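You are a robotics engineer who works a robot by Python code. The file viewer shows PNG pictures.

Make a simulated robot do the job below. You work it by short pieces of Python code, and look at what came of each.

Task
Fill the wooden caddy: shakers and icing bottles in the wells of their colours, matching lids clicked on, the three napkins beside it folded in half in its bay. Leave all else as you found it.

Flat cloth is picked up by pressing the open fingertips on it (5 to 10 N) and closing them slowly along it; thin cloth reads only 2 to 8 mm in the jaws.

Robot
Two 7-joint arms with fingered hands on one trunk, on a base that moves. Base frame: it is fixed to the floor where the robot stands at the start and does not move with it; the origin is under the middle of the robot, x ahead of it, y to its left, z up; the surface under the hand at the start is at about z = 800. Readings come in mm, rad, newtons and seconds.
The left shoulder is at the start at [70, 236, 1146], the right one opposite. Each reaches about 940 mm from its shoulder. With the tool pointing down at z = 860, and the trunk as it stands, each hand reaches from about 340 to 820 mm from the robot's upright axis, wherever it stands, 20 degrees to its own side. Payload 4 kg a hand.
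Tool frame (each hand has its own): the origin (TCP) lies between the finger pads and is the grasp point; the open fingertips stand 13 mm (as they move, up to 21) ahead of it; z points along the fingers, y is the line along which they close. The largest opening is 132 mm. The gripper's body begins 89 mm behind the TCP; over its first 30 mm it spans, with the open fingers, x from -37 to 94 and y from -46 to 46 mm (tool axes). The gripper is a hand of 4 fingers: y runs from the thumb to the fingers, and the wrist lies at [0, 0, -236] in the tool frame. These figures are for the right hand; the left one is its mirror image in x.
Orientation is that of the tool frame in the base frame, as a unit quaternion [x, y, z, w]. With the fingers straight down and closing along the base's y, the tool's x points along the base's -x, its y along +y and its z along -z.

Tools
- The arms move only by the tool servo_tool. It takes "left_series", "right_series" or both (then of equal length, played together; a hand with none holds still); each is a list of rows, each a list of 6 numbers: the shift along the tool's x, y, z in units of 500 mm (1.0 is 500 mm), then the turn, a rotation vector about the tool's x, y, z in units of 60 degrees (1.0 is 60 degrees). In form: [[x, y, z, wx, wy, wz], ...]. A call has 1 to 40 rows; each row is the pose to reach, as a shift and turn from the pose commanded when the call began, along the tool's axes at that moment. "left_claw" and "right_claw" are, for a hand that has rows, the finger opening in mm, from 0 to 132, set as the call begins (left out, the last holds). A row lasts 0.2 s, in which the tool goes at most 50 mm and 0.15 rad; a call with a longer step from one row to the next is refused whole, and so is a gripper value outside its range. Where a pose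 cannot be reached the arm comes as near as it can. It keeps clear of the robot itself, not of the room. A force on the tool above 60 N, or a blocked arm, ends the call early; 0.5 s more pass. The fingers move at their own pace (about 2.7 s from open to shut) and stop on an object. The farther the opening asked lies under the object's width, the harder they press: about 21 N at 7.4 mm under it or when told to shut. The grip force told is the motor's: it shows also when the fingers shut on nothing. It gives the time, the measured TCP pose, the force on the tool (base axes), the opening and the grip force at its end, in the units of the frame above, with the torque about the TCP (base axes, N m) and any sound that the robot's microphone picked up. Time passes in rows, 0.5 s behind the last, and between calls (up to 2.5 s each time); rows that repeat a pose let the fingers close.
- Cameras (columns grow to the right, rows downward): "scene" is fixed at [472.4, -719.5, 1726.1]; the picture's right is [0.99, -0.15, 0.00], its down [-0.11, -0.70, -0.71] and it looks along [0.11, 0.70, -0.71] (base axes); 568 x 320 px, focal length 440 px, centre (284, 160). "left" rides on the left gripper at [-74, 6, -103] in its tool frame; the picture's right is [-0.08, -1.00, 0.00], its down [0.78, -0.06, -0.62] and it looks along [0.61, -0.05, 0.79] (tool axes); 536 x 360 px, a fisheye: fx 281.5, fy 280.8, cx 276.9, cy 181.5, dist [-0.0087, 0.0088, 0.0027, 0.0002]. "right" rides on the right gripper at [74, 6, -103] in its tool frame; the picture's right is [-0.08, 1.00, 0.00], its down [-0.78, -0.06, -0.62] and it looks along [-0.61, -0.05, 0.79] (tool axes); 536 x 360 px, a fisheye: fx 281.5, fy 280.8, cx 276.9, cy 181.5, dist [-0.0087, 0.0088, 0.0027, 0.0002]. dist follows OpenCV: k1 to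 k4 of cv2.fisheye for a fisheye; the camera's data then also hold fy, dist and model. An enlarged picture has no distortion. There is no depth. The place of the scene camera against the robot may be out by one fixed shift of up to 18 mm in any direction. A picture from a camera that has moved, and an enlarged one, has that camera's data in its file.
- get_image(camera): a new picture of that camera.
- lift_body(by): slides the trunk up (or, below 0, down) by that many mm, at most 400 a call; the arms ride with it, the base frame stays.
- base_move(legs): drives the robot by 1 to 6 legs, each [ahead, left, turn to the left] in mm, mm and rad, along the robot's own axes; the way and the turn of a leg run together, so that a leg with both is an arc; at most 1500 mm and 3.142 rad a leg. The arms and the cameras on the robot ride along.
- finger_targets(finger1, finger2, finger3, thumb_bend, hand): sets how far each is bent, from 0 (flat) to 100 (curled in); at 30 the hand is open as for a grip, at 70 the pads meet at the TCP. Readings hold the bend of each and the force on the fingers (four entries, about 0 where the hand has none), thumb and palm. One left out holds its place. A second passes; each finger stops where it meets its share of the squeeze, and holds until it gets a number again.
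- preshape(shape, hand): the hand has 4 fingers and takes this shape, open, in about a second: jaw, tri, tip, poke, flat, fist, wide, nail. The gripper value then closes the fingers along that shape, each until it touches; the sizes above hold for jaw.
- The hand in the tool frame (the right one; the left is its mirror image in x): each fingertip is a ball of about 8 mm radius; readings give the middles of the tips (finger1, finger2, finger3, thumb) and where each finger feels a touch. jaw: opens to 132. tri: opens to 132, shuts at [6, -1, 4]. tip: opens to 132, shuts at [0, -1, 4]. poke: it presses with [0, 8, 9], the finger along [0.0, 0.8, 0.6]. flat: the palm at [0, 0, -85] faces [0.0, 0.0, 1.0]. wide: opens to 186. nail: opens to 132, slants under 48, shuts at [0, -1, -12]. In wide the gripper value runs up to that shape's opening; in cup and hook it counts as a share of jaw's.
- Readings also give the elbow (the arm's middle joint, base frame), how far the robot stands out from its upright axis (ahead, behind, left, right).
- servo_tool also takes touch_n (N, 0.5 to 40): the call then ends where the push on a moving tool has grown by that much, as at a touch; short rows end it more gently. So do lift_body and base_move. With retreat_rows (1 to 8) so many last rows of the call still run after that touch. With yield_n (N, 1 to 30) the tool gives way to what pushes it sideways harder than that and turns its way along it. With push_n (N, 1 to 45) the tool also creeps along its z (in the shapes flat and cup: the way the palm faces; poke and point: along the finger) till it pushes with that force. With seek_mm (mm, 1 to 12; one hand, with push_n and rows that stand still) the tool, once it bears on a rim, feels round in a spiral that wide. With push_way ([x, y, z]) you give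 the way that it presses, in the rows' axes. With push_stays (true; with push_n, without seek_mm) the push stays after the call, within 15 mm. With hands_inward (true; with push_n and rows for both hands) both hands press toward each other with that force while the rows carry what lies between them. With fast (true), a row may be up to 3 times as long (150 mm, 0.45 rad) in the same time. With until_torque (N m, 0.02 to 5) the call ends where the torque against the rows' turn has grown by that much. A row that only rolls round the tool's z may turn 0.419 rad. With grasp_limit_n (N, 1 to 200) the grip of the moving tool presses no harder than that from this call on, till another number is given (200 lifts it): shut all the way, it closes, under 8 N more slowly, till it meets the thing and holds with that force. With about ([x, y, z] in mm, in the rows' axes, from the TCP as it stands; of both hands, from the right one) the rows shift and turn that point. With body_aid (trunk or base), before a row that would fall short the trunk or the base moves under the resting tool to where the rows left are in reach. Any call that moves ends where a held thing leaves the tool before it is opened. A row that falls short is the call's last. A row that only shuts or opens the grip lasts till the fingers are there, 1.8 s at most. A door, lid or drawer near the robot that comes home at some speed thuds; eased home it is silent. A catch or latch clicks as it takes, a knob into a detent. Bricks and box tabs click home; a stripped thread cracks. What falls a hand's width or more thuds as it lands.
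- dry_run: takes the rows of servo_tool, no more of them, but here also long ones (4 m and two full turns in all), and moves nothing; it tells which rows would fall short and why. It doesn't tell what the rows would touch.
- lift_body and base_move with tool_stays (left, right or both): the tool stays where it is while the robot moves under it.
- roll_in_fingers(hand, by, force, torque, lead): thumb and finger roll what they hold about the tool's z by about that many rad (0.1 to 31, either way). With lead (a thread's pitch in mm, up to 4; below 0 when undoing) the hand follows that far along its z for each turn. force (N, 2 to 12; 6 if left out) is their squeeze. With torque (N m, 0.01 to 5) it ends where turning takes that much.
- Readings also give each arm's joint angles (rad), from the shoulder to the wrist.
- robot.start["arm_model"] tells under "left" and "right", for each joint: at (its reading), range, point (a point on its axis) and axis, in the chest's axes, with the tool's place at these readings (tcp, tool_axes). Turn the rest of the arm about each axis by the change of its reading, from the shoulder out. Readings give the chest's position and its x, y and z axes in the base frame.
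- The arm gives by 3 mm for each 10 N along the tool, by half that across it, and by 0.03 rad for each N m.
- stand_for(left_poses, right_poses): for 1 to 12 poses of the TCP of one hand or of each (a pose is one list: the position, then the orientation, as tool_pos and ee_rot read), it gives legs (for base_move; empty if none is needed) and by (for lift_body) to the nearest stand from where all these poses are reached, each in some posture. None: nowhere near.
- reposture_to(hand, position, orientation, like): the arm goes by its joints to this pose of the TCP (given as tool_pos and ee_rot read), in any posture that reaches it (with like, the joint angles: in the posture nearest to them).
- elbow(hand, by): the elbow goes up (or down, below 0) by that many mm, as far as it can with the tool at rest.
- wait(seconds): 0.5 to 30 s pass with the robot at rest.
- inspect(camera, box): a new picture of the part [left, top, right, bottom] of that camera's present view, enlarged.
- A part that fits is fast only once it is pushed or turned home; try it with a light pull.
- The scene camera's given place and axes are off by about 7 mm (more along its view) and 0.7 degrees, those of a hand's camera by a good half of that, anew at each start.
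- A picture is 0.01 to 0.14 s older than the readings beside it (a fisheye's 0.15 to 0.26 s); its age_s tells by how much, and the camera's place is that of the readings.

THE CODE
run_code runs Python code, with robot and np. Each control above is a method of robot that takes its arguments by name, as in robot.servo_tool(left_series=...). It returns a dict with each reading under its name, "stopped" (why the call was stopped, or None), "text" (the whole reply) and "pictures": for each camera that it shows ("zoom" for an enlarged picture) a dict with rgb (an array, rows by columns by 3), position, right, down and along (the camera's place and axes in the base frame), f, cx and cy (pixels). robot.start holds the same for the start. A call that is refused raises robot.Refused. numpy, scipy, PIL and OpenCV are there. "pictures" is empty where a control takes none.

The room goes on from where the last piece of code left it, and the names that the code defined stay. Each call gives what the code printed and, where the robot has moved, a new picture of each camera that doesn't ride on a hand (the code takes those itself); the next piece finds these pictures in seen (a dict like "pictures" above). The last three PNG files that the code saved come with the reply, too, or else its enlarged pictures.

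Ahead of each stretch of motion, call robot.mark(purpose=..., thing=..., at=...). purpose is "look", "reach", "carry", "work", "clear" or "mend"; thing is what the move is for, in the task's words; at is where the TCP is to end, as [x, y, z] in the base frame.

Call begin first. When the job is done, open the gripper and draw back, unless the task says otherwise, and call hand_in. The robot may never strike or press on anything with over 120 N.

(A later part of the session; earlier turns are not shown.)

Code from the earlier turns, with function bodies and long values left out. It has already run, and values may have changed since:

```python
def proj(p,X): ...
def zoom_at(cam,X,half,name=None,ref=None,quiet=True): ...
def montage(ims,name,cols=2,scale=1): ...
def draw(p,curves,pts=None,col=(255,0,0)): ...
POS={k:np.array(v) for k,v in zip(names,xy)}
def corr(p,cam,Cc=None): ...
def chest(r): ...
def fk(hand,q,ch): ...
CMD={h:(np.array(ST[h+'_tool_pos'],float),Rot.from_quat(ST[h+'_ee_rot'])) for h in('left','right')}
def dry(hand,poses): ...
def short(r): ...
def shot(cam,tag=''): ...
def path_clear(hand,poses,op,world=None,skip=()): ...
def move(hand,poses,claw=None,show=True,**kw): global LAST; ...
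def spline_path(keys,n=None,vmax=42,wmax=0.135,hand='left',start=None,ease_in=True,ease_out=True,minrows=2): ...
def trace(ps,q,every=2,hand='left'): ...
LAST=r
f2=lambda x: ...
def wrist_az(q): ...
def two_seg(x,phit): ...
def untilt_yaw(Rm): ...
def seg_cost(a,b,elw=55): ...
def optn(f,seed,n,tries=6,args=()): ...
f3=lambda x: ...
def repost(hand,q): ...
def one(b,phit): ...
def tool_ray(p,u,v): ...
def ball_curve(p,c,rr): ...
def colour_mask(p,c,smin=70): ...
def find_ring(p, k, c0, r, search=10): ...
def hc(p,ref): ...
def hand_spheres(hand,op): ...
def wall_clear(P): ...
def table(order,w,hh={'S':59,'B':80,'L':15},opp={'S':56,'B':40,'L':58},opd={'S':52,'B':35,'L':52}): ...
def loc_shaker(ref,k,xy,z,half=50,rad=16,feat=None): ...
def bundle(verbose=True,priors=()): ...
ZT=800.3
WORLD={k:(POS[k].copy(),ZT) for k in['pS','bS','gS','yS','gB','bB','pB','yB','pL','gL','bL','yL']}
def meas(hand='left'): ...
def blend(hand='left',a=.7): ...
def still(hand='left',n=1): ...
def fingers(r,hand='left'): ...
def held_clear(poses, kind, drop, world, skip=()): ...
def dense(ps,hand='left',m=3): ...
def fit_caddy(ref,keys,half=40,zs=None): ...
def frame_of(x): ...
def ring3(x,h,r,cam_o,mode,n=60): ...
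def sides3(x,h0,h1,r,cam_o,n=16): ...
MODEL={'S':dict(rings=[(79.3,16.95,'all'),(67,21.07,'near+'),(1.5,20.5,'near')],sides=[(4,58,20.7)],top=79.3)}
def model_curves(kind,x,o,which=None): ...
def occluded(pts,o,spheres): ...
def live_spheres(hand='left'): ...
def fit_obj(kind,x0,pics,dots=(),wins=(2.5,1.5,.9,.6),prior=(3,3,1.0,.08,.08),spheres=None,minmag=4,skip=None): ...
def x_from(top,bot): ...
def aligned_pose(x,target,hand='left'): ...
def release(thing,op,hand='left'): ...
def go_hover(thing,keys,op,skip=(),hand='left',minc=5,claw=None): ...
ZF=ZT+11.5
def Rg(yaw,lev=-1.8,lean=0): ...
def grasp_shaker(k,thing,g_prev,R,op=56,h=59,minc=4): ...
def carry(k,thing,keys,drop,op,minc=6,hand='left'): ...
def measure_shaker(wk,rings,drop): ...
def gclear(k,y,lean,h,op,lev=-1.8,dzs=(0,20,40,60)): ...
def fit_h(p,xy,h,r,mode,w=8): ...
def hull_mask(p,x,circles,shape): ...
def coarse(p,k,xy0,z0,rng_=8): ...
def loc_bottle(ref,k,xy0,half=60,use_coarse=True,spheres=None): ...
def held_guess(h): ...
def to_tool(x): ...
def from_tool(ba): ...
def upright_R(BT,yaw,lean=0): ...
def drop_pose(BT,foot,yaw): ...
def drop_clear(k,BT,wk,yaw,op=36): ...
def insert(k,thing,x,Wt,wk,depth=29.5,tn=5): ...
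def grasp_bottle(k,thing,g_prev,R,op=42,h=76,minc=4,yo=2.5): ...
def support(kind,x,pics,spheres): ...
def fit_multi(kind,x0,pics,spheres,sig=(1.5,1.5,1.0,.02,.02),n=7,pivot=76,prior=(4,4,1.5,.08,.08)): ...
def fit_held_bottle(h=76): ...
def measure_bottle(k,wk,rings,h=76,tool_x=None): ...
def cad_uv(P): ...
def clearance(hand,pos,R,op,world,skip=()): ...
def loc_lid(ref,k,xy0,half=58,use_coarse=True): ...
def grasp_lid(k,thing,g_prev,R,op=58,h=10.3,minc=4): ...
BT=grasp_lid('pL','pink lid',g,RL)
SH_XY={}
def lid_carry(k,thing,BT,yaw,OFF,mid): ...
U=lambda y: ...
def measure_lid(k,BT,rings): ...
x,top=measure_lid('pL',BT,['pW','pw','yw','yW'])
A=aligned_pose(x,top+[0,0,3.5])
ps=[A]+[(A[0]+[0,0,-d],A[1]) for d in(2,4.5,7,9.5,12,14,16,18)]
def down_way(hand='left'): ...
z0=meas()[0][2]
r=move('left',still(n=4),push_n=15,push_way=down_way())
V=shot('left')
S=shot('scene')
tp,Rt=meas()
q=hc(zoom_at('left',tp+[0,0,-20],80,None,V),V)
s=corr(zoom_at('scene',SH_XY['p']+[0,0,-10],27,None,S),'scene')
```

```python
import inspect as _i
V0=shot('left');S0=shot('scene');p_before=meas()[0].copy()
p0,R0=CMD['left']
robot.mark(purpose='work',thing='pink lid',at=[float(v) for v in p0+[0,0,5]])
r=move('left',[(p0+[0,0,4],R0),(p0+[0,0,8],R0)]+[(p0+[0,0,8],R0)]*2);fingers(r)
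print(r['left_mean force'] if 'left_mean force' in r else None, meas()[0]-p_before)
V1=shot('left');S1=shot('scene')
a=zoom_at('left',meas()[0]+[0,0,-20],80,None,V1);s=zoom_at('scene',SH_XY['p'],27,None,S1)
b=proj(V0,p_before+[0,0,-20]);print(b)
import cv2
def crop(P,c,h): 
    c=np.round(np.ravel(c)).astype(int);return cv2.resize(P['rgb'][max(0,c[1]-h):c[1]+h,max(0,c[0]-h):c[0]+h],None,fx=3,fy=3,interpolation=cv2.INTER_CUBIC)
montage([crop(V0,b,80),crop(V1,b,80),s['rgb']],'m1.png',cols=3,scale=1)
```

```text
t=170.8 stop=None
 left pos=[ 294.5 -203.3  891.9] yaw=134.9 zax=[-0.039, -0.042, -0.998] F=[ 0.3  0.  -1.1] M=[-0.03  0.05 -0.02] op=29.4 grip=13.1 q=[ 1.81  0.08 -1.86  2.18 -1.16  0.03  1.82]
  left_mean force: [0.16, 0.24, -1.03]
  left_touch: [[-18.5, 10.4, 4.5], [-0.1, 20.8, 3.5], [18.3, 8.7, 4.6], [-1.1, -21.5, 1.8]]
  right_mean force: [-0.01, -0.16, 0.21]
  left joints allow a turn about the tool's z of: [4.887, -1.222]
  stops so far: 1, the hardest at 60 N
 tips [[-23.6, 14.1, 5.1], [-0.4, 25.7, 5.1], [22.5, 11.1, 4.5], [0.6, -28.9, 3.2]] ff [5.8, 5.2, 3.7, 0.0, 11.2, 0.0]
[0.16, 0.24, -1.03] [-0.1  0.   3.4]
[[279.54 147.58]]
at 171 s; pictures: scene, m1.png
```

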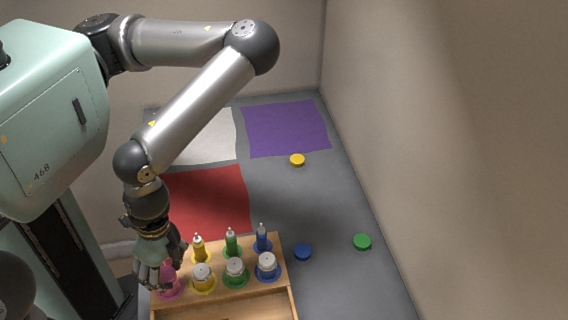

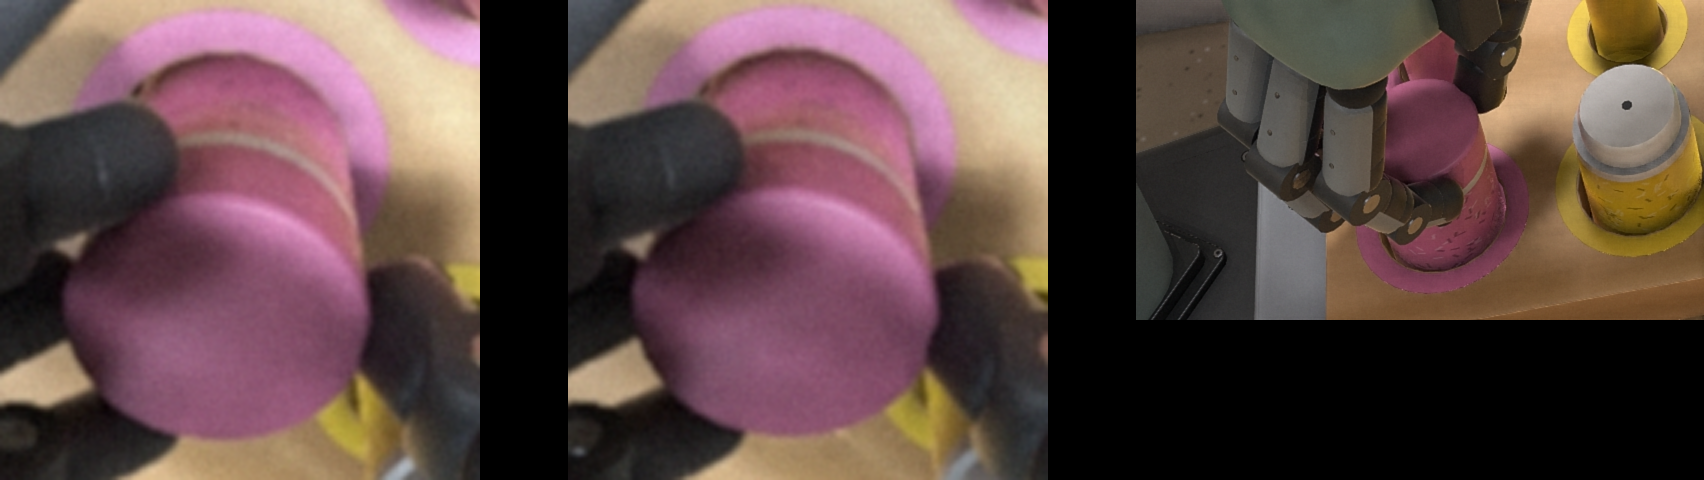

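```python
p0,R0=CMD['left']
robot.mark(purpose='carry',thing='pink shaker with lid',at=[float(v) for v in meas()[0]-[0,0,3]])
r=move('left',[(p0+[0,0,-3.2],R0)])
r=release('pink lid',52)
WORLD['pL']=(SH_XY['p'][:2],ZF+67)
print(CMD['left'][0],meas()[0])
S=shot('scene')
ims=[]
for k in('yL','gL','bL'):
    z=zoom_at('scene',[*POS[k],810],25,None,S);ims.append(z['rgb'])
    q=corr(z,'scene');xy=coarse(q,k,POS[k],ZT);print(k,xy,POS[k])
montage(ims,'m1.png',cols=3,scale=.7)
```

```text
t=171.5 stop=None
 left pos=[ 294.5 -203.1  889.9] yaw=134.8 zax=[-0.04, -0.044, -0.998] F=[-0.4  0.1  3.5] M=[-0.04  0.01 -0.01] op=29.4 grip=17.1 q=[ 1.81  0.08 -1.86  2.17 -1.16  0.02  1.82]
  left_touch: [[-17.5, 11.1, 3.8], [0.5, 20.6, 3.7], [18.1, 8.7, 3.7], [0.7, -22.6, 2.7]]
  left joints allow a turn about the tool's z of: [4.887, -1.222]
  stops so far: 1, the hardest at 60 N
open 53.8 [0.1, 0.1, 0.0, 0.0, 0.1, 0.1]
[ 294.6 -202.9  888.7] [ 294.6 -202.9  888.7]
yL [642.7  173.87] [643.2  173.37]
gL [ 754.36 -128.42] [ 753.36 -128.92]
bL [ 604.71 -135.76] [ 604.21 -136.76]
at 173 s; pictures: scene, m1.png
```

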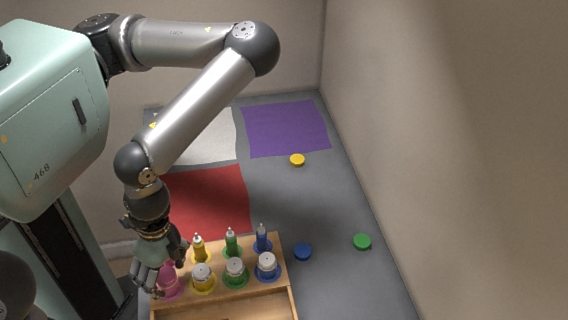

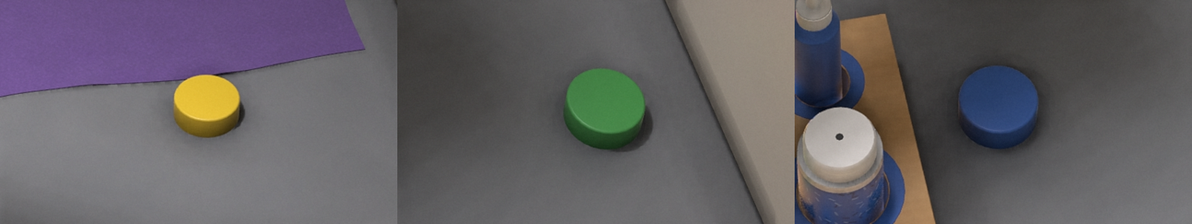

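```python
CHN=chest(LAST)
p0,R0=CMD['left'];R=Rg(150)
keys=[(p0+[0,0,30],R0),(np.array([300,-195,958.]),R0),(np.array([380,-90,968.]),Rg(140)),(np.array([600,125,915.]),R),(np.array([*POS['yL'],858.]),R)]
ps=spline_path(keys);print(len(ps),path_clear('left',dense(ps)[3:],54,skip=('pL','pS')),short(dry('left',ps)))
Q=trace(ps,np.array(LAST['left_joint angles']))
for q in Q[::2]:
    J=fk('left',q,CHN)[2];print(wall_clear(J[3]).round(),end=' ')
```

```text
16 (np.float64(20.587561206590404), 'yB') every row is in reach
1 [ 295. -203.  909.] [ 1.84  0.09 -1.83  2.18 -1.17  0.07  1.82] 0 [ 510.  -14. 1315.]
3 [ 318. -170.  964.] [ 1.95  0.24 -1.74  2.3  -1.22  0.21  1.84] 0 [ 522.   38. 1351.]
5 [ 368. -104.  968.] [ 1.98  0.49 -1.79  2.43 -1.25  0.21  1.76] 0 [ 543.  124. 1351.]
7 [423. -44. 965.] [ 2.01  0.77 -1.87  2.47 -1.3   0.21  1.55] 0 [ 543.  219. 1336.]
9 [482.  13. 956.] [ 2.03  1.02 -1.96  2.4  -1.37  0.17  1.27] 0 [ 524.  300. 1311.]
11 [541.  68. 940.] [ 2.03  1.2  -2.03  2.26 -1.42  0.13  0.99] 0 [ 499.  354. 1285.]
13 [598. 123. 916.] [ 2.01  1.32 -2.08  2.06 -1.42  0.08  0.73] 0 [ 479.  383. 1265.]
15 [636. 165. 870.] [ 1.93  1.35 -2.15  1.88 -1.32  0.03  0.52] 0 [ 474.  391. 1250.]
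16 [643. 173. 858.] [ 1.91  1.35 -2.16  1.84 -1.29  0.03  0.48] 0 [ 474.  391. 1247.]
[301.] [286.] [261.] [255.] [207.] [152.] [121.] [112.]
at 173 s; pictures: scene
```

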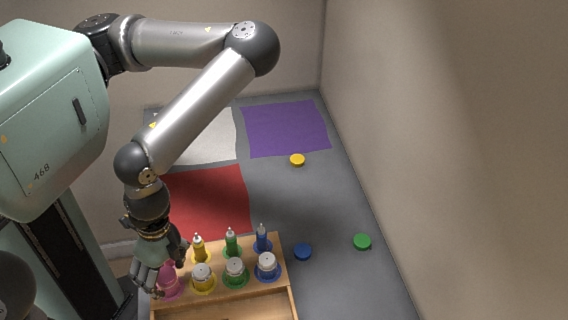

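```python
r=go_hover('yellow lid',keys,54,skip=('pL','pS'),claw=None)
print(r['left_elbow'])
H=shot('left');g,x,im=loc_lid(H,'yL',POS['yL']);print(g)
S=shot('scene');z=zoom_at('scene',SH_XY['p']+[40,0,-10],50,None,S)
montage([im,z['rgb']],'m1.png',scale=1.2)
```

```text
16 clear (np.float64(20.587561206590404), 'yB') every row is in reach
t=177.3 stop=None
 left pos=[642.7 173.5 857. ] yaw=149.9 zax=[-0.023, -0.031, -0.999] F=[ 0.   0.3 -0.4] M=[-0.06  0.   -0.02] op=54.8 grip=0.0 q=[ 2.    1.35 -2.26  1.86 -1.26  0.04  0.49]
  left joints allow a turn about the tool's z of: [3.491, -2.443]
  stops so far: 1, the hardest at 60 N
[474.1, 392.9, 1253.1]
[642.95 168.31 800.85]
at 177 s; pictures: scene, m1.png
```

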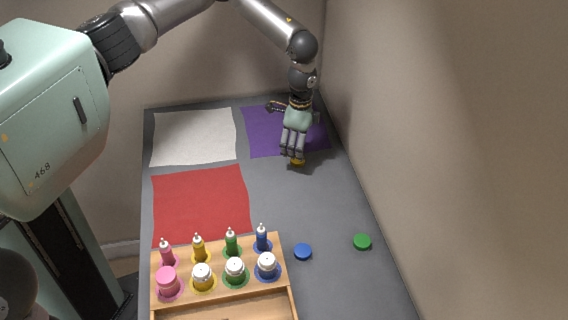

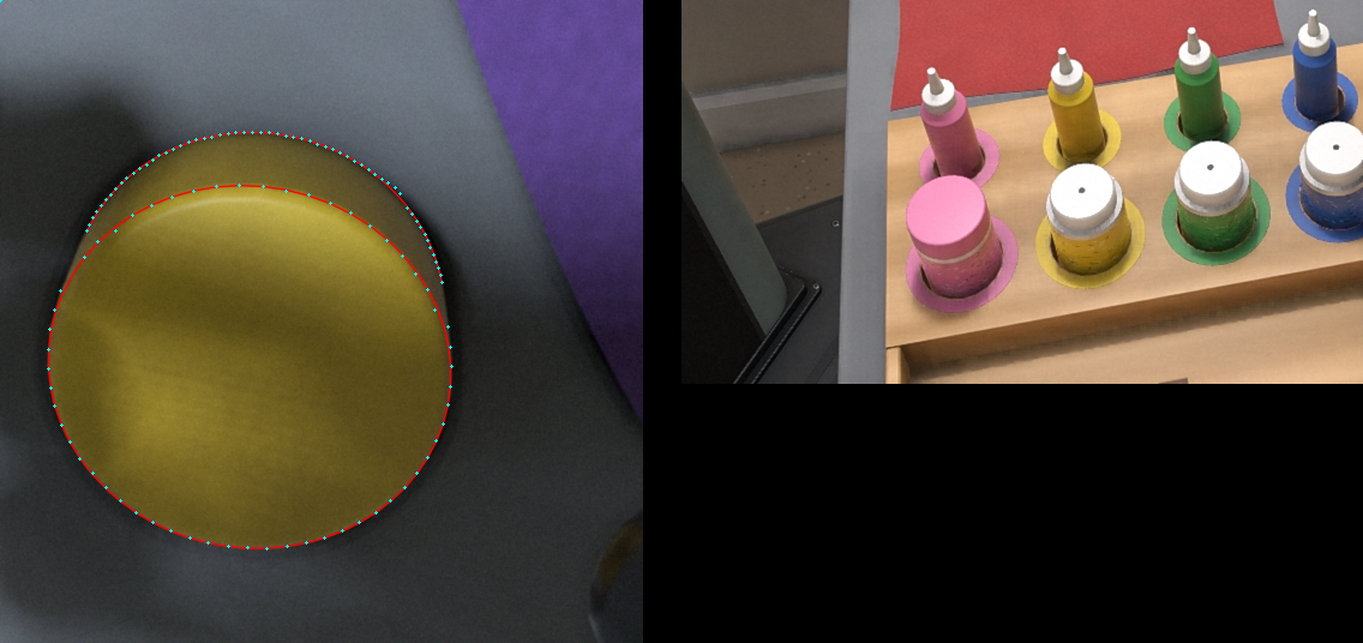

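```python
BT=grasp_lid('yL','yellow lid',g,R,op=55)
```

```text
again [642.94 168.31 800.8 ]
clear (np.float64(100.41455145415955), 'wall')
t=178.4 stop=None
 left pos=[642.3 168.7 815.1] yaw=150.5 zax=[-0.01, -0.024, -1.0] F=[ 0.2  0.6 -0.1] M=[-0.1   0.02  0.  ] op=54.8 grip=0.1 q=[ 1.81  1.32 -2.19  1.83 -1.17 -0.02  0.5 ]
  left joints allow a turn about the tool's z of: [3.491, -2.443]
  stops so far: 1, the hardest at 60 N
at grasp [641.71 169.84 799.77] in tool [-1.08 -0.83  5.01] [0.0, 0.0, 0.1, 0.0, 0.0, 0.0]
t=181.2 stop=None
 left pos=[642.6 168.5 815.3] yaw=150.5 zax=[-0.009, -0.025, -1.0] F=[0.3 0.4 0. ] M=[-0.07  0.04 -0.01] op=29.0 grip=17.6 q=[ 1.81  1.32 -2.19  1.83 -1.17 -0.02  0.5 ]
  left_mean force: [0.17, 0.36, 0.05]
  left_touch: [[-18.1, 12.6, 4.5], [-0.1, 21.0, 3.0], [18.1, 9.0, 4.0], [0.4, -20.5, 1.8]]
  right_mean force: [-0.15, 0.0, 0.25]
  left joints allow a turn about the tool's z of: [3.491, -2.443]
  stops so far: 1, the hardest at 60 N
 tips [[-23.2, 15.3, 5.5], [-0.2, 26.3, 5.6], [22.3, 12.4, 5.4], [0.5, -27.6, 2.5]] ff [5.9, 5.2, 5.9, 0.0, 16.5, 0.1]
closed [642.7  169.   802.44] [ 1.37 -0.73] (array([-0.22, -0.82, 12.84]), array([ 0.01,  0.05, -1.  ]))
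at 181 s; pictures: scene, m2.png
```

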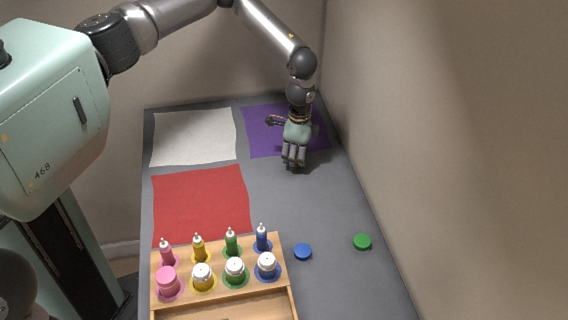

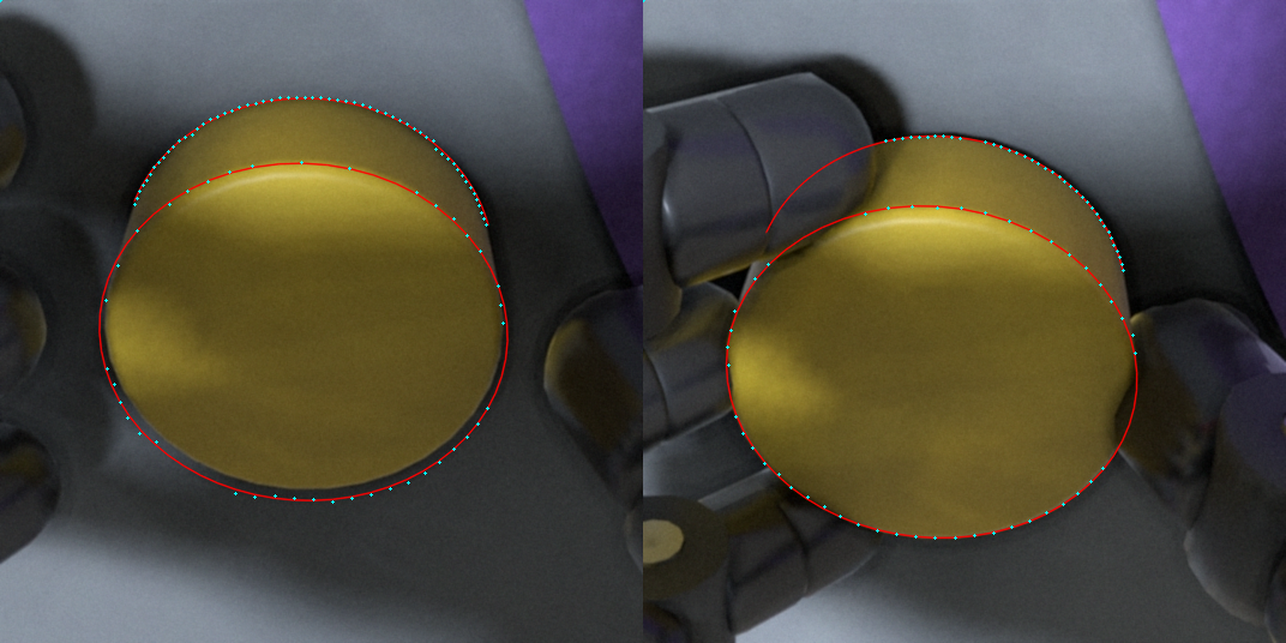

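```python
U=lambda y:upright_R(BT,y)
print([(y,gclear_) for y,gclear_ in [(y,path_clear('left',[drop_pose(BT,SH_XY['y']+[0,0,-13],y)],52,skip=('yL','yS'))) for y in (135,145,152,157,162,170)]])
```

```text
[(135, (np.float64(0.7132075302020855), 'pL')), (145, (np.float64(5.582725904584459), 'pL')), (152, (np.float64(10.08785899509532), 'pL')), (157, (np.float64(11.937805156445453), 'yB')), (162, (np.float64(9.084866833305355), 'yB')), (170, (np.float64(1.5332008810268967), 'yB'))]
at 181 s; pictures: none, as the robot has not moved
```

```python
mid=[(np.array([610,135,880.]),U(151)),(np.array([440,-70,966.]),U(155)),(np.array([375,-175,962.]),U(157))]
r=lid_carry('yL','yellow lid',BT,157,np.array([-2.5,6,-1]),mid)
x,top=measure_lid('yL',BT,['yW','pW','gW','yw','pw'])
```

```text
15 (np.float64(12.172758855980737), 'yB') (np.float64(15.73479063289193), 'yB') every row is in reach
t=184.8 stop=None
 left pos=[ 365.4 -198.5  910.6] yaw=156.5 zax=[-0.017, -0.052, -0.999] F=[ 0.   0.4 -0.3] M=[-0.09 -0.01 -0.01] op=29.0 grip=17.9 q=[ 1.89  0.23 -1.92  2.14 -1.13  0.09  2.01]
  left_touch: [[-18.2, 11.4, 4.0], [0.4, 21.3, 3.8], [17.9, 9.1, 4.3], [0.7, -21.6, 3.1]]
  left joints allow a turn about the tool's z of: [5.236, -1.047]
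  stops so far: 1, the hardest at 60 N
 tips [[-23.0, 14.0, 4.8], [-0.2, 26.3, 5.6], [22.3, 12.4, 5.4], [0.5, -27.6, 2.5]] ff [5.9, 5.9, 7.7, 0.0, 16.6, 0.0]
hand [-4.32  4.42 -0.35 -0.  ] [('yW', np.float64(0.47)), ('pW', np.float64(0.35)), ('yw', np.float64(0.72)), ('pw', np.float64(0.4))] 0.13
scene [-0.   -0.13  0.01  0.  ] [('yW', np.float64(0.33)), ('pW', np.float64(0.72)), ('gW', np.float64(0.71)), ('yw', np.float64(0.24))] 0.14
collar vs scene-based [ 0.26 -0.18 -0.01]
lid-top [-2.29  1.49  7.98] tilt [1.38 3.48] in tool (array([-1.12, -0.49, 11.46]), array([ 0.07,  0.05, -1.  ]))
at 185 s; pictures: scene, m1.png
```

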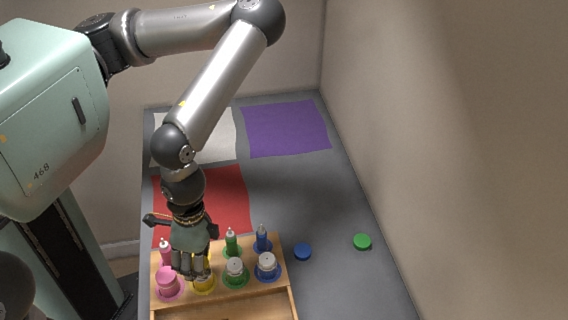

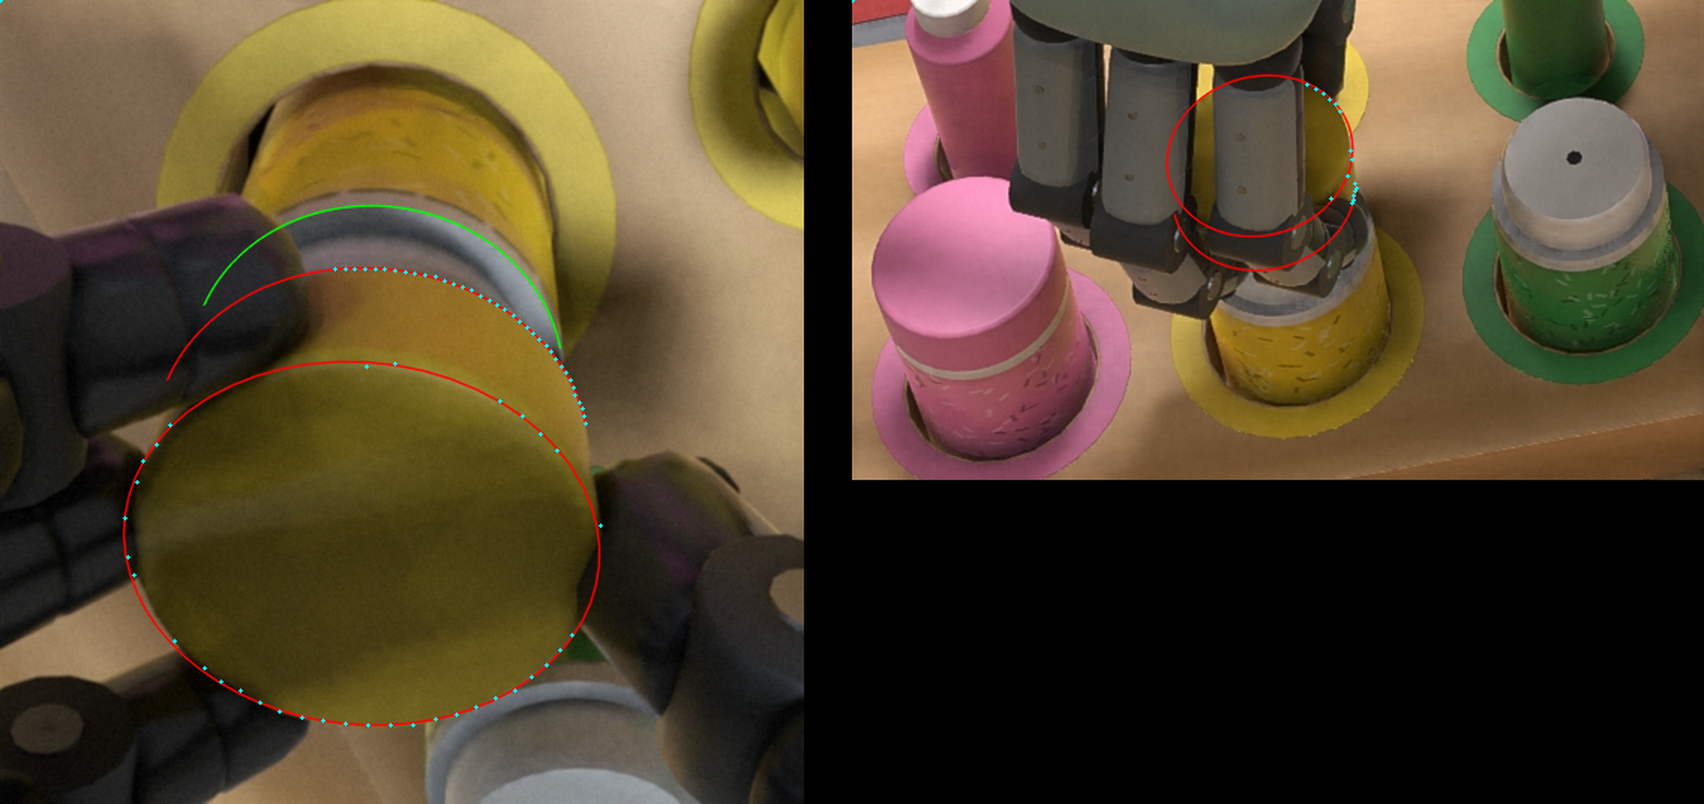

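```python
def chroma(p,k=2.5):
    a=np.asarray(p['rgb']).astype(float);m=a.mean(2,keepdims=True)
    c=(a-m)/np.sqrt(m+8)*8*k+128
    q={kk:v for kk,v in p.items() if kk!='_grad'};q['rgb']=np.clip(c,0,255).astype(np.uint8);return q
def measure_lid(k,BT,rings,prior=(3,3,2,.04,.04)):
    V=shot('left');S=shot('scene');tp,Rt=meas();SP=live_spheres()
    dh,info,sd=fit_caddy(V,rings);print('hand',dh,info,round(sd,2))
    ds,info,sd=fit_caddy(S,rings);print('scene',ds,info,round(sd,2))
    q=hc(zoom_at('left',tp+[0,0,-20],80,None,V),V);s=corr(zoom_at('scene',SH_XY[k[0]]+[0,0,0],27,None,S),'scene');s['position']=s['position']+dh[:3]-ds[:3]
    x1,ims=fit_multi('L',from_tool(BT),[q,s],SP,n=5,sig=(.8,.8,.6,.025,.025),pivot=10,prior=prior)
    x,ims=fit_multi('L',from_tool(BT),[chroma(q),chroma(s),q,s],SP,n=5,sig=(.8,.8,.6,.025,.025),pivot=10,prior=prior)
    top=SH_XY[k[0]]+dh[:3];b,R=frame_of(x)
    SP2=np.vstack([SP,[[*(b+R[:,2]*8+R@[14*np.cos(a),14*np.sin(a),0]),9] for a in np.linspace(0,6.28,14)]])
    xs,im2=fit_obj('C',[top[0],top[1],top[2]-79.3,0,0],[q],wins=(.9,.6,.5),prior=(1.5,1.5,.3,.002,.002),minmag=2.,spheres=SP2)
    print('collar vs scene-based',xs[:3]+[0,0,79.3]-top)
    top2=np.array([*((xs[:2]*2+top[:2])/3),top[2]])
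    for nm,xx in(('grasp',from_tool(BT)),('rgb',x1),('chroma',x)): print(nm,'lid-top',xx[:3]-top2,'tilt',np.degrees(xx[3:]),'in tool',to_tool(xx))
    montage([draw(dict(q,rgb=ims[2]),model_curves('C',xs,q['position']),col=(0,255,0)),ims[0],ims[3],ims[1]],'m1.png',cols=2,scale=1.3)
    return x,top2
x,top=measure_lid('yL',BT,['yW','pW','gW','yw','pw'])
```

```text
hand [-4.31  4.43 -0.46 -0.  ] [('yW', np.float64(0.46)), ('pW', np.float64(0.34)), ('yw', np.float64(0.74)), ('pw', np.float64(0.4))] 0.13
scene [ 0.01 -0.13 -0.    0.  ] [('yW', np.float64(0.37)), ('pW', np.float64(0.72)), ('gW', np.float64(0.71)), ('yw', np.float64(0.25))] 0.32
collar vs scene-based [ 0.29 -0.19  0.01]
grasp lid-top [-1.38  1.35  6.69] tilt [-0.06  0.05] in tool (array([-0.22, -0.82, 12.84]), array([ 0.01,  0.05, -1.  ]))
rgb lid-top [-0.95  1.22  6.5 ] tilt [-0.22  0.08] in tool (array([ 0.23, -0.88, 13.03]), array([ 0.  ,  0.05, -1.  ]))
chroma lid-top [-2.33  1.45  8.15] tilt [0.7  3.67] in tool (array([-1.11, -0.45, 11.4 ]), array([ 0.07,  0.04, -1.  ]))
at 185 s; pictures: m1.png
```

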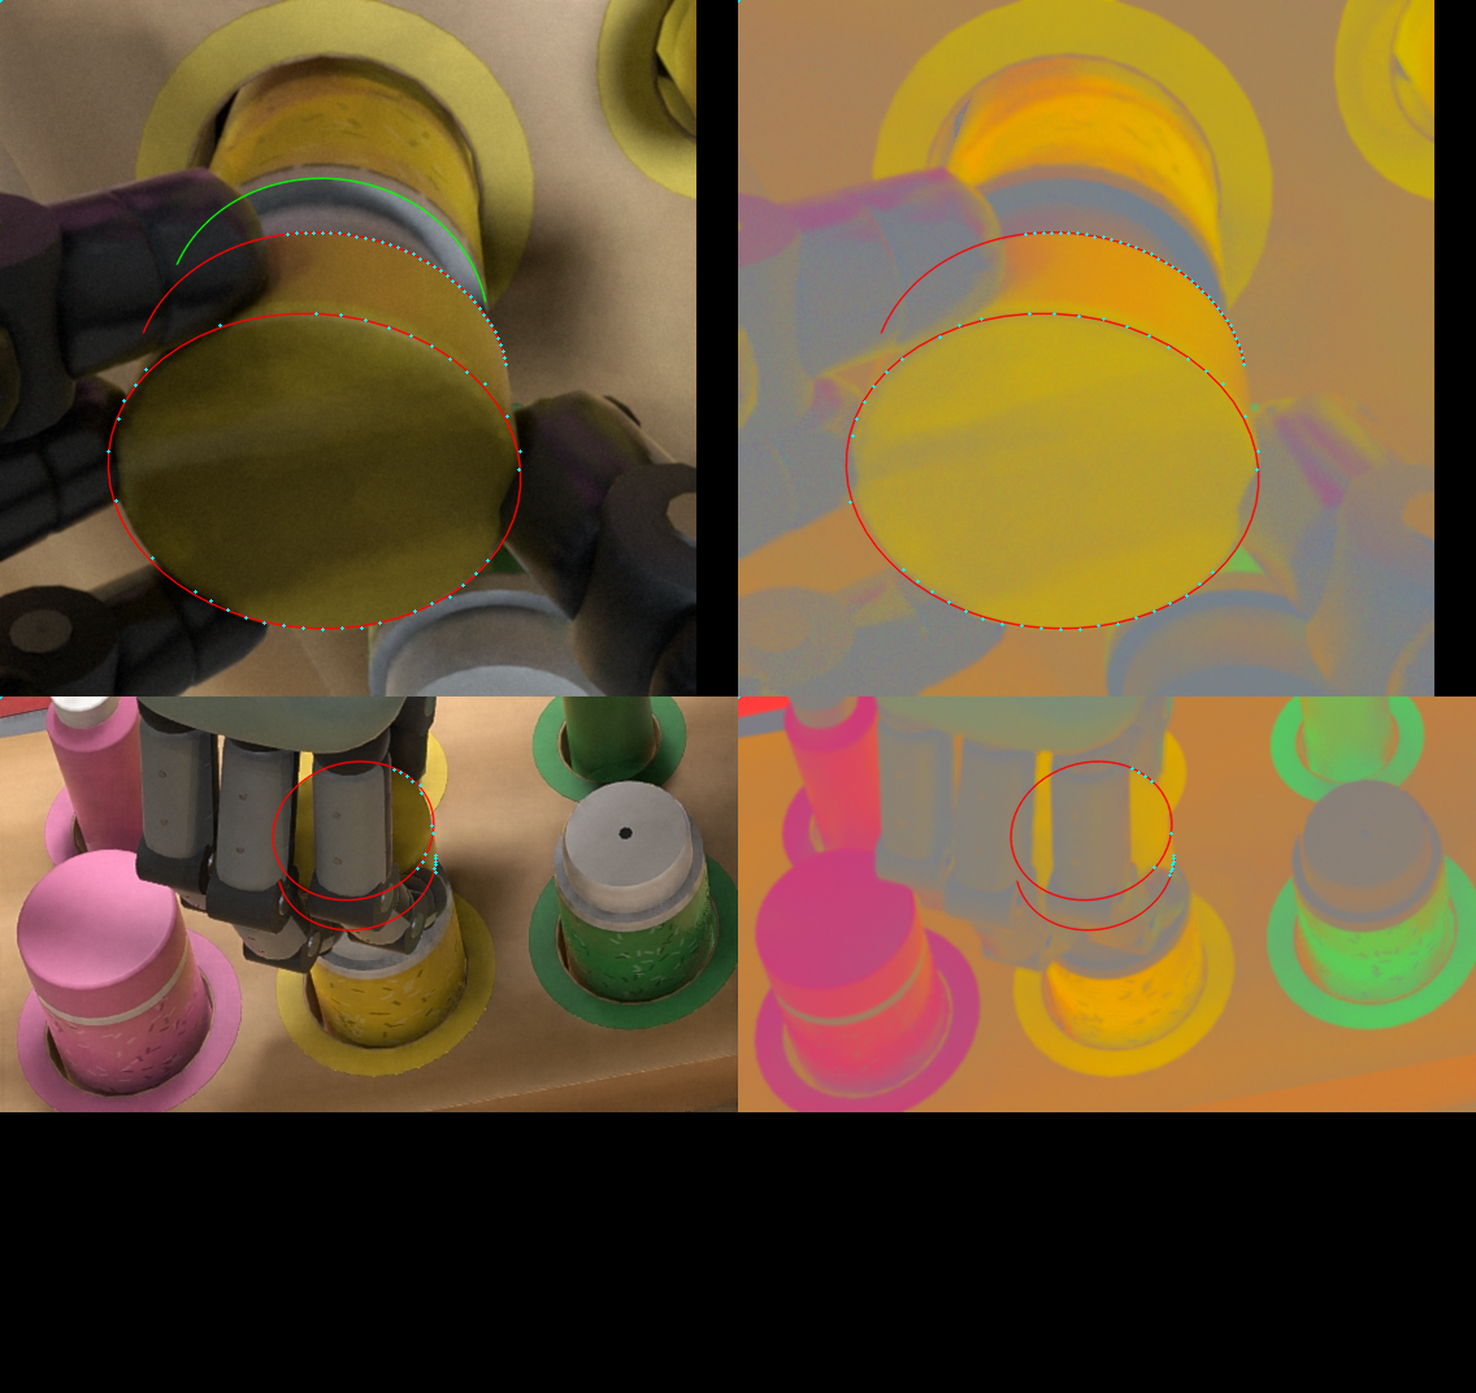

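```python
V=shot('left');tp,Rt=meas()
q=hc(zoom_at('left',tp+[0,0,-8],62,None,V),V)
def bright(p,g=.55): 
    a=(np.asarray(p['rgb'])/255.)**g*255;return dict(p,rgb=a.astype(np.uint8))
xa=from_tool(BT)
def dots(p,x,col):
    im=np.ascontiguousarray(p['rgb']).copy()
    for cv in model_curves('L',x,p['position']):
        for u,v in proj(p,cv)[::2]: cv2.circle(im,(int(round((u-.5)*16)),int(round((v-.5)*16))),16,col,-1,cv2.LINE_AA,4)
    return dict(p,rgb=im)
b=bright(q)
montage([dots(b,xa,(255,0,0))['rgb'],dots(b,x,(0,0,255))['rgb']],'m1.png',scale=1.7)
```

```text
at 185 s; pictures: m1.png
```

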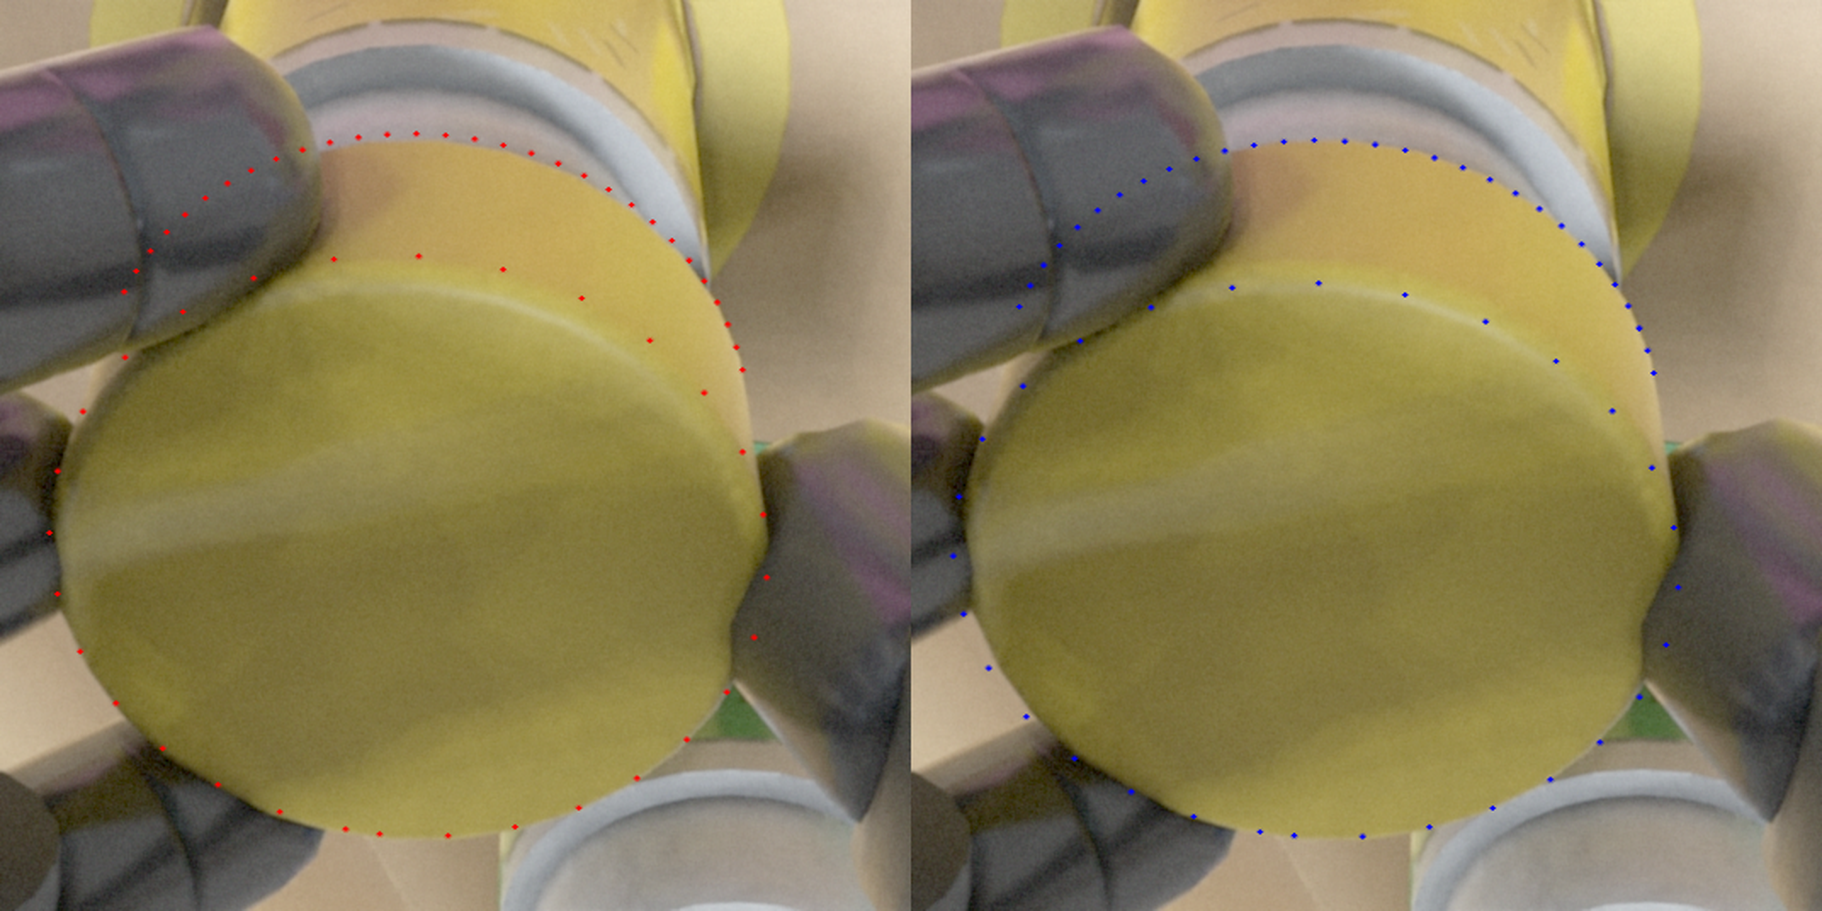

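```python
BT2=(np.array([0.15,-0.86,13.0]),np.array(BT[1]))
x=from_tool(BT2);print(x[:3]-top,np.degrees(x[3:]))
def seat_lid(k,thing,x,top):
    A=aligned_pose(x,top+[0,0,3.5]);ps=[A]+[(A[0]+[0,0,-d],A[1]) for d in(2,4.5,7,9.5,12,14,16,18)]
    robot.mark(purpose='carry',thing=thing,at=[float(v) for v in A[0]+[0,0,-15]])
    r=move('left',ps,touch_n=5);dep=A[0][2]-3.5-meas()[0][2];print('depth below top',dep,r['stopped'])
    return r,dep,A
r,dep,A=seat_lid('yL','yellow lid',x,top)
if dep>9:
    robot.mark(purpose='work',thing='yellow lid',at=[float(v) for v in meas()[0]-[0,0,3]])
    r=move('left',still(n=4),push_n=15,push_way=down_way());print('depth',A[0][2]-3.5-meas()[0][2]);print([l for l in r['text'].split('\n') if 'heard' in l])
V0=shot('left');S=shot('scene')
montage([zoom_at('left',meas()[0]+[0,0,-20],80,None,V0)['rgb'],zoom_at('scene',SH_XY['y'],27,None,S)['rgb']],'m1.png',scale=1.2)
```

```text
[-1.03  1.24  6.53] [-0.06  0.05]
t=187.7 stop=stopped in row 9 (left hand): the force on the tool changed by as much as was asked; the commanded pose now lies on the row's line, as far along as the tool got
 left pos=[ 367.2 -199.9  891.2] yaw=156.8 zax=[-0.018, -0.049, -0.999] F=[ 0.3 -0.4  1.6] M=[ 0.07 -0.03 -0.02] op=29.0 grip=18.2 q=[ 1.85  0.21 -1.94  2.12 -1.12  0.05  2.  ]
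  left_touch: [[-17.4, 12.0, 3.7], [-0.4, 20.3, 4.5], [17.5, 9.5, 3.8], [0.5, -20.7, 2.2]]
  left joints allow a turn about the tool's z of: [5.236, -1.047]
  stops so far: 1, the hardest at 60 N
  stopped in row 9 (left hand): the force on the tool changed by as much as was asked; the commanded pose now lies on the row's line, as far along as the tool got
depth below top 12.86542856927008 stopped in row 9 (left hand): the force on the tool changed by as much as was asked; the commanded pose now lies on the row's line, as far along as the tool got
t=188.8 stop=None
 left pos=[ 367. -200.  889.] yaw=156.7 zax=[-0.017, -0.052, -0.999] F=[-0.2  0.1 14.8] M=[ 0.08  0.02 -0.02] op=30.0 grip=18.2 q=[ 1.84  0.21 -1.95  2.11 -1.12  0.04  1.99]
  left_mean force: [0.02, -0.59, 9.62]
  left_touch: [[-17.3, 10.5, 3.8], [0.0, 20.9, 2.7], [18.0, 8.9, 4.8], [0.2, -20.9, 2.4]]
  right_mean force: [-0.12, -0.21, 0.25]
  left joints allow a turn about the tool's z of: [5.236, -1.047]
  heard: snap
  stops so far: 1, the hardest at 60 N
depth 15.065428569270125
['heard: snap']
at 189 s; pictures: scene, m1.png
```

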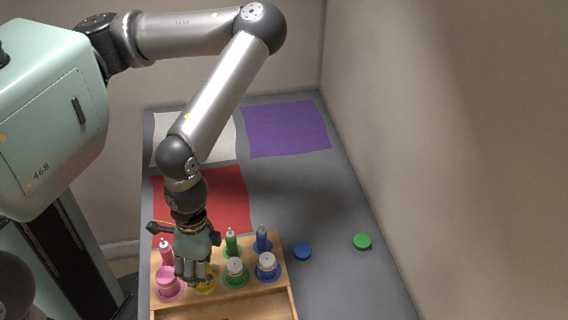

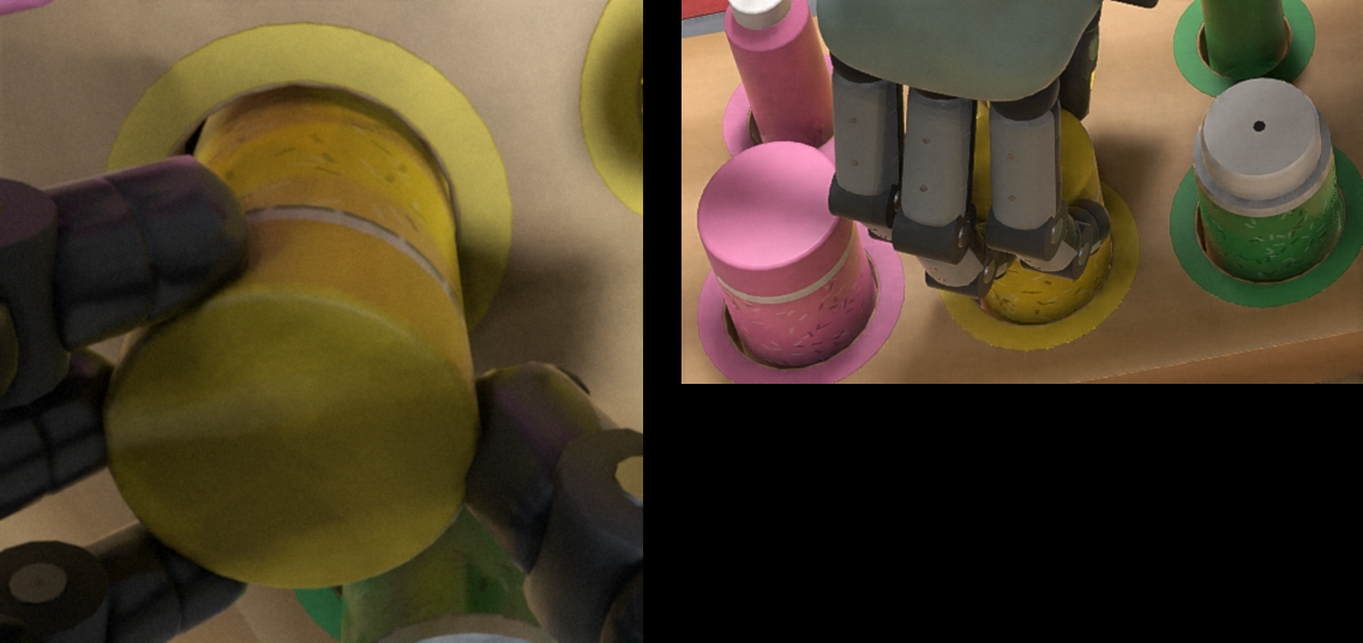

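```python
def pull_check(k,thing):
    p0,R0=CMD['left'];pb=meas()[0].copy()
    robot.mark(purpose='work',thing=thing,at=[float(v) for v in p0+[0,0,5]])
    r=move('left',[(p0+[0,0,5],R0),(p0+[0,0,9.5],R0)]+[(p0+[0,0,9.5],R0)]*2,show=False)
    V1=shot('left');print('pull',r['left_mean force'],meas()[0]-pb)
    return r,zoom_at('left',meas()[0]+[0,0,-20],80,None,V1)['rgb']
a0=zoom_at('left',meas()[0]+[0,0,-20],80,None,V0)['rgb']
r,a1=pull_check('yL','yellow lid')
montage([a0,a1],'m1.png',scale=1.1)
```

```text
pull [0.03, -0.25, -0.82] [1.  1.9 4. ]
at 191 s; pictures: scene, m1.png
```

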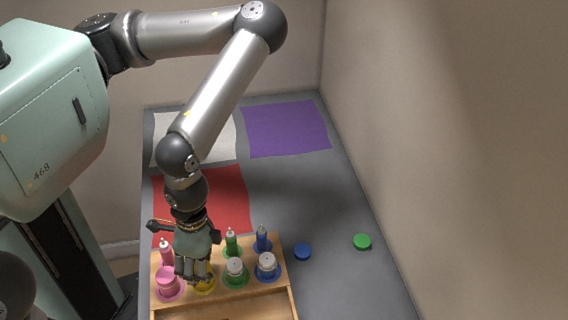

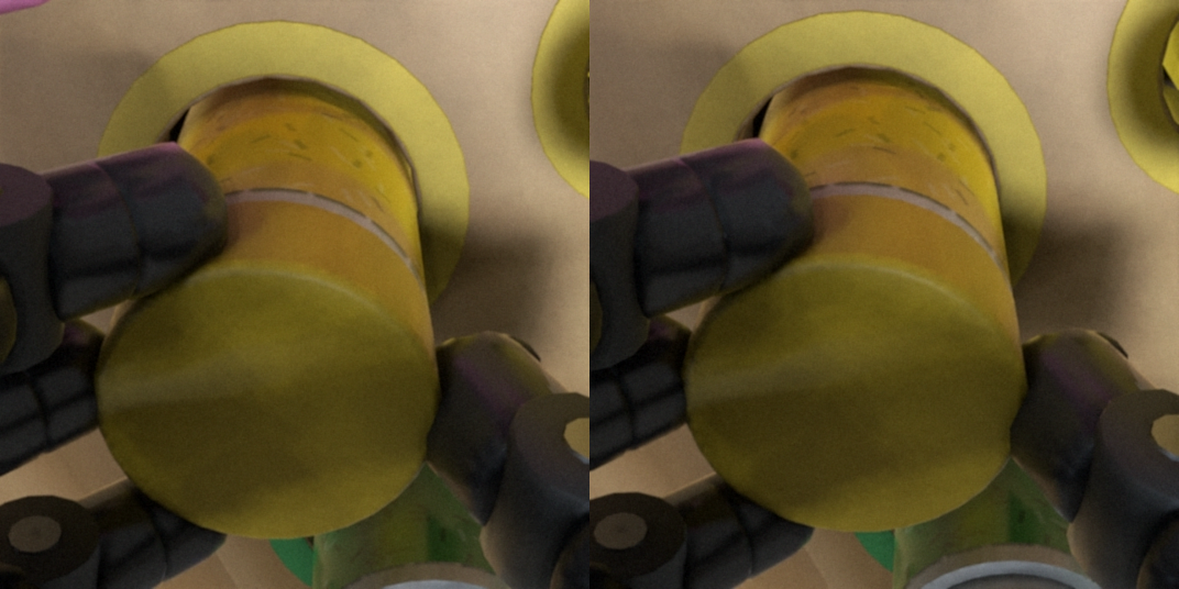

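```python
def set_back(k,thing,d=3.3):
    p0,R0=CMD['left']
    robot.mark(purpose='carry',thing=thing,at=[float(v) for v in meas()[0]-[0,0,d]])
    r=move('left',[(p0+[0,0,-d],R0)],show=False);print(r['left_ft_force'])
    r=release(thing,52);WORLD[k]=(SH_XY[k[0]][:2],ZF+67);return r
r=set_back('yL','yellow lid')
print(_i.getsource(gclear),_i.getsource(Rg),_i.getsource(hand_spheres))
CHN=chest(LAST)
for yaw in(135,143,150,160,170,183,195,205,215,225):
    print(yaw,[(lean,round(gclear('gL',yaw,lean,10.3,55)[0],1)) for lean in(-8,-4,0,4,8)])
```

```text
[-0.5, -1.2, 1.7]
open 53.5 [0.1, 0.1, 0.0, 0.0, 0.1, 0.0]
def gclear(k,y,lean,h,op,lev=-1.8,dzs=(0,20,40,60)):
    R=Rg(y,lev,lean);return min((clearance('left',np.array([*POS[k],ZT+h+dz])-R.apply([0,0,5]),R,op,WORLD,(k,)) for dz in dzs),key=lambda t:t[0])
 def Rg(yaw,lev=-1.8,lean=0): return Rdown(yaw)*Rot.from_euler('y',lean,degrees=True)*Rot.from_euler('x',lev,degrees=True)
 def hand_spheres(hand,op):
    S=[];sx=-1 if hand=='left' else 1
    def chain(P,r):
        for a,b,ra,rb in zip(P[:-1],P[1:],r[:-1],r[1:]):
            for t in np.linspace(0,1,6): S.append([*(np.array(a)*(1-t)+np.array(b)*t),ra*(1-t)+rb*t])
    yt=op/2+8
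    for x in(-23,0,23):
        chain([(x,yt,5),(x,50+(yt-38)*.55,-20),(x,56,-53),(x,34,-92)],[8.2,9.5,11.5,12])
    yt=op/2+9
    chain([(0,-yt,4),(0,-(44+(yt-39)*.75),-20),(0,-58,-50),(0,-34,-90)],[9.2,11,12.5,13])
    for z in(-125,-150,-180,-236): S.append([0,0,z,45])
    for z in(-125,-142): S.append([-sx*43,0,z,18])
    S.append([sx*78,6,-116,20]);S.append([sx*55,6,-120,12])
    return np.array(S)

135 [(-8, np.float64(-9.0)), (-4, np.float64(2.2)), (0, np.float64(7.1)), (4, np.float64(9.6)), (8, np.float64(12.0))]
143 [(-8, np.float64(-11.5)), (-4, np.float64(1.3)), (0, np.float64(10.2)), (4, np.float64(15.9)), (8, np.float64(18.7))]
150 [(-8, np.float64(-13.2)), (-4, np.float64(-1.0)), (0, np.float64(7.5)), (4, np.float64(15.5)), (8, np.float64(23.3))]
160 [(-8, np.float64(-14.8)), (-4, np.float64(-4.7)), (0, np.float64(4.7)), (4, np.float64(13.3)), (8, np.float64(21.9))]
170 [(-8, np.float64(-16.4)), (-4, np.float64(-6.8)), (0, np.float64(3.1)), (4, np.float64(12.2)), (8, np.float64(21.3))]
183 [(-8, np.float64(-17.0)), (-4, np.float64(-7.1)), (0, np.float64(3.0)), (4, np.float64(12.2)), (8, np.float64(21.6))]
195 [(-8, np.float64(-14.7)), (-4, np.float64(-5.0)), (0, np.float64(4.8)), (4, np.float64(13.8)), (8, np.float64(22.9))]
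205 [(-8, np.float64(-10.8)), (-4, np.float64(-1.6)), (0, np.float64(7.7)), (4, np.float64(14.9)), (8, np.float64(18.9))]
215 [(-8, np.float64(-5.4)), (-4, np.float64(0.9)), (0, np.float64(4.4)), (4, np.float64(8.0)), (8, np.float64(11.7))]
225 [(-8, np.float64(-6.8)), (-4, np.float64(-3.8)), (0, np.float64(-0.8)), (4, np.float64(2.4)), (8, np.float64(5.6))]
at 193 s; pictures: scene
```

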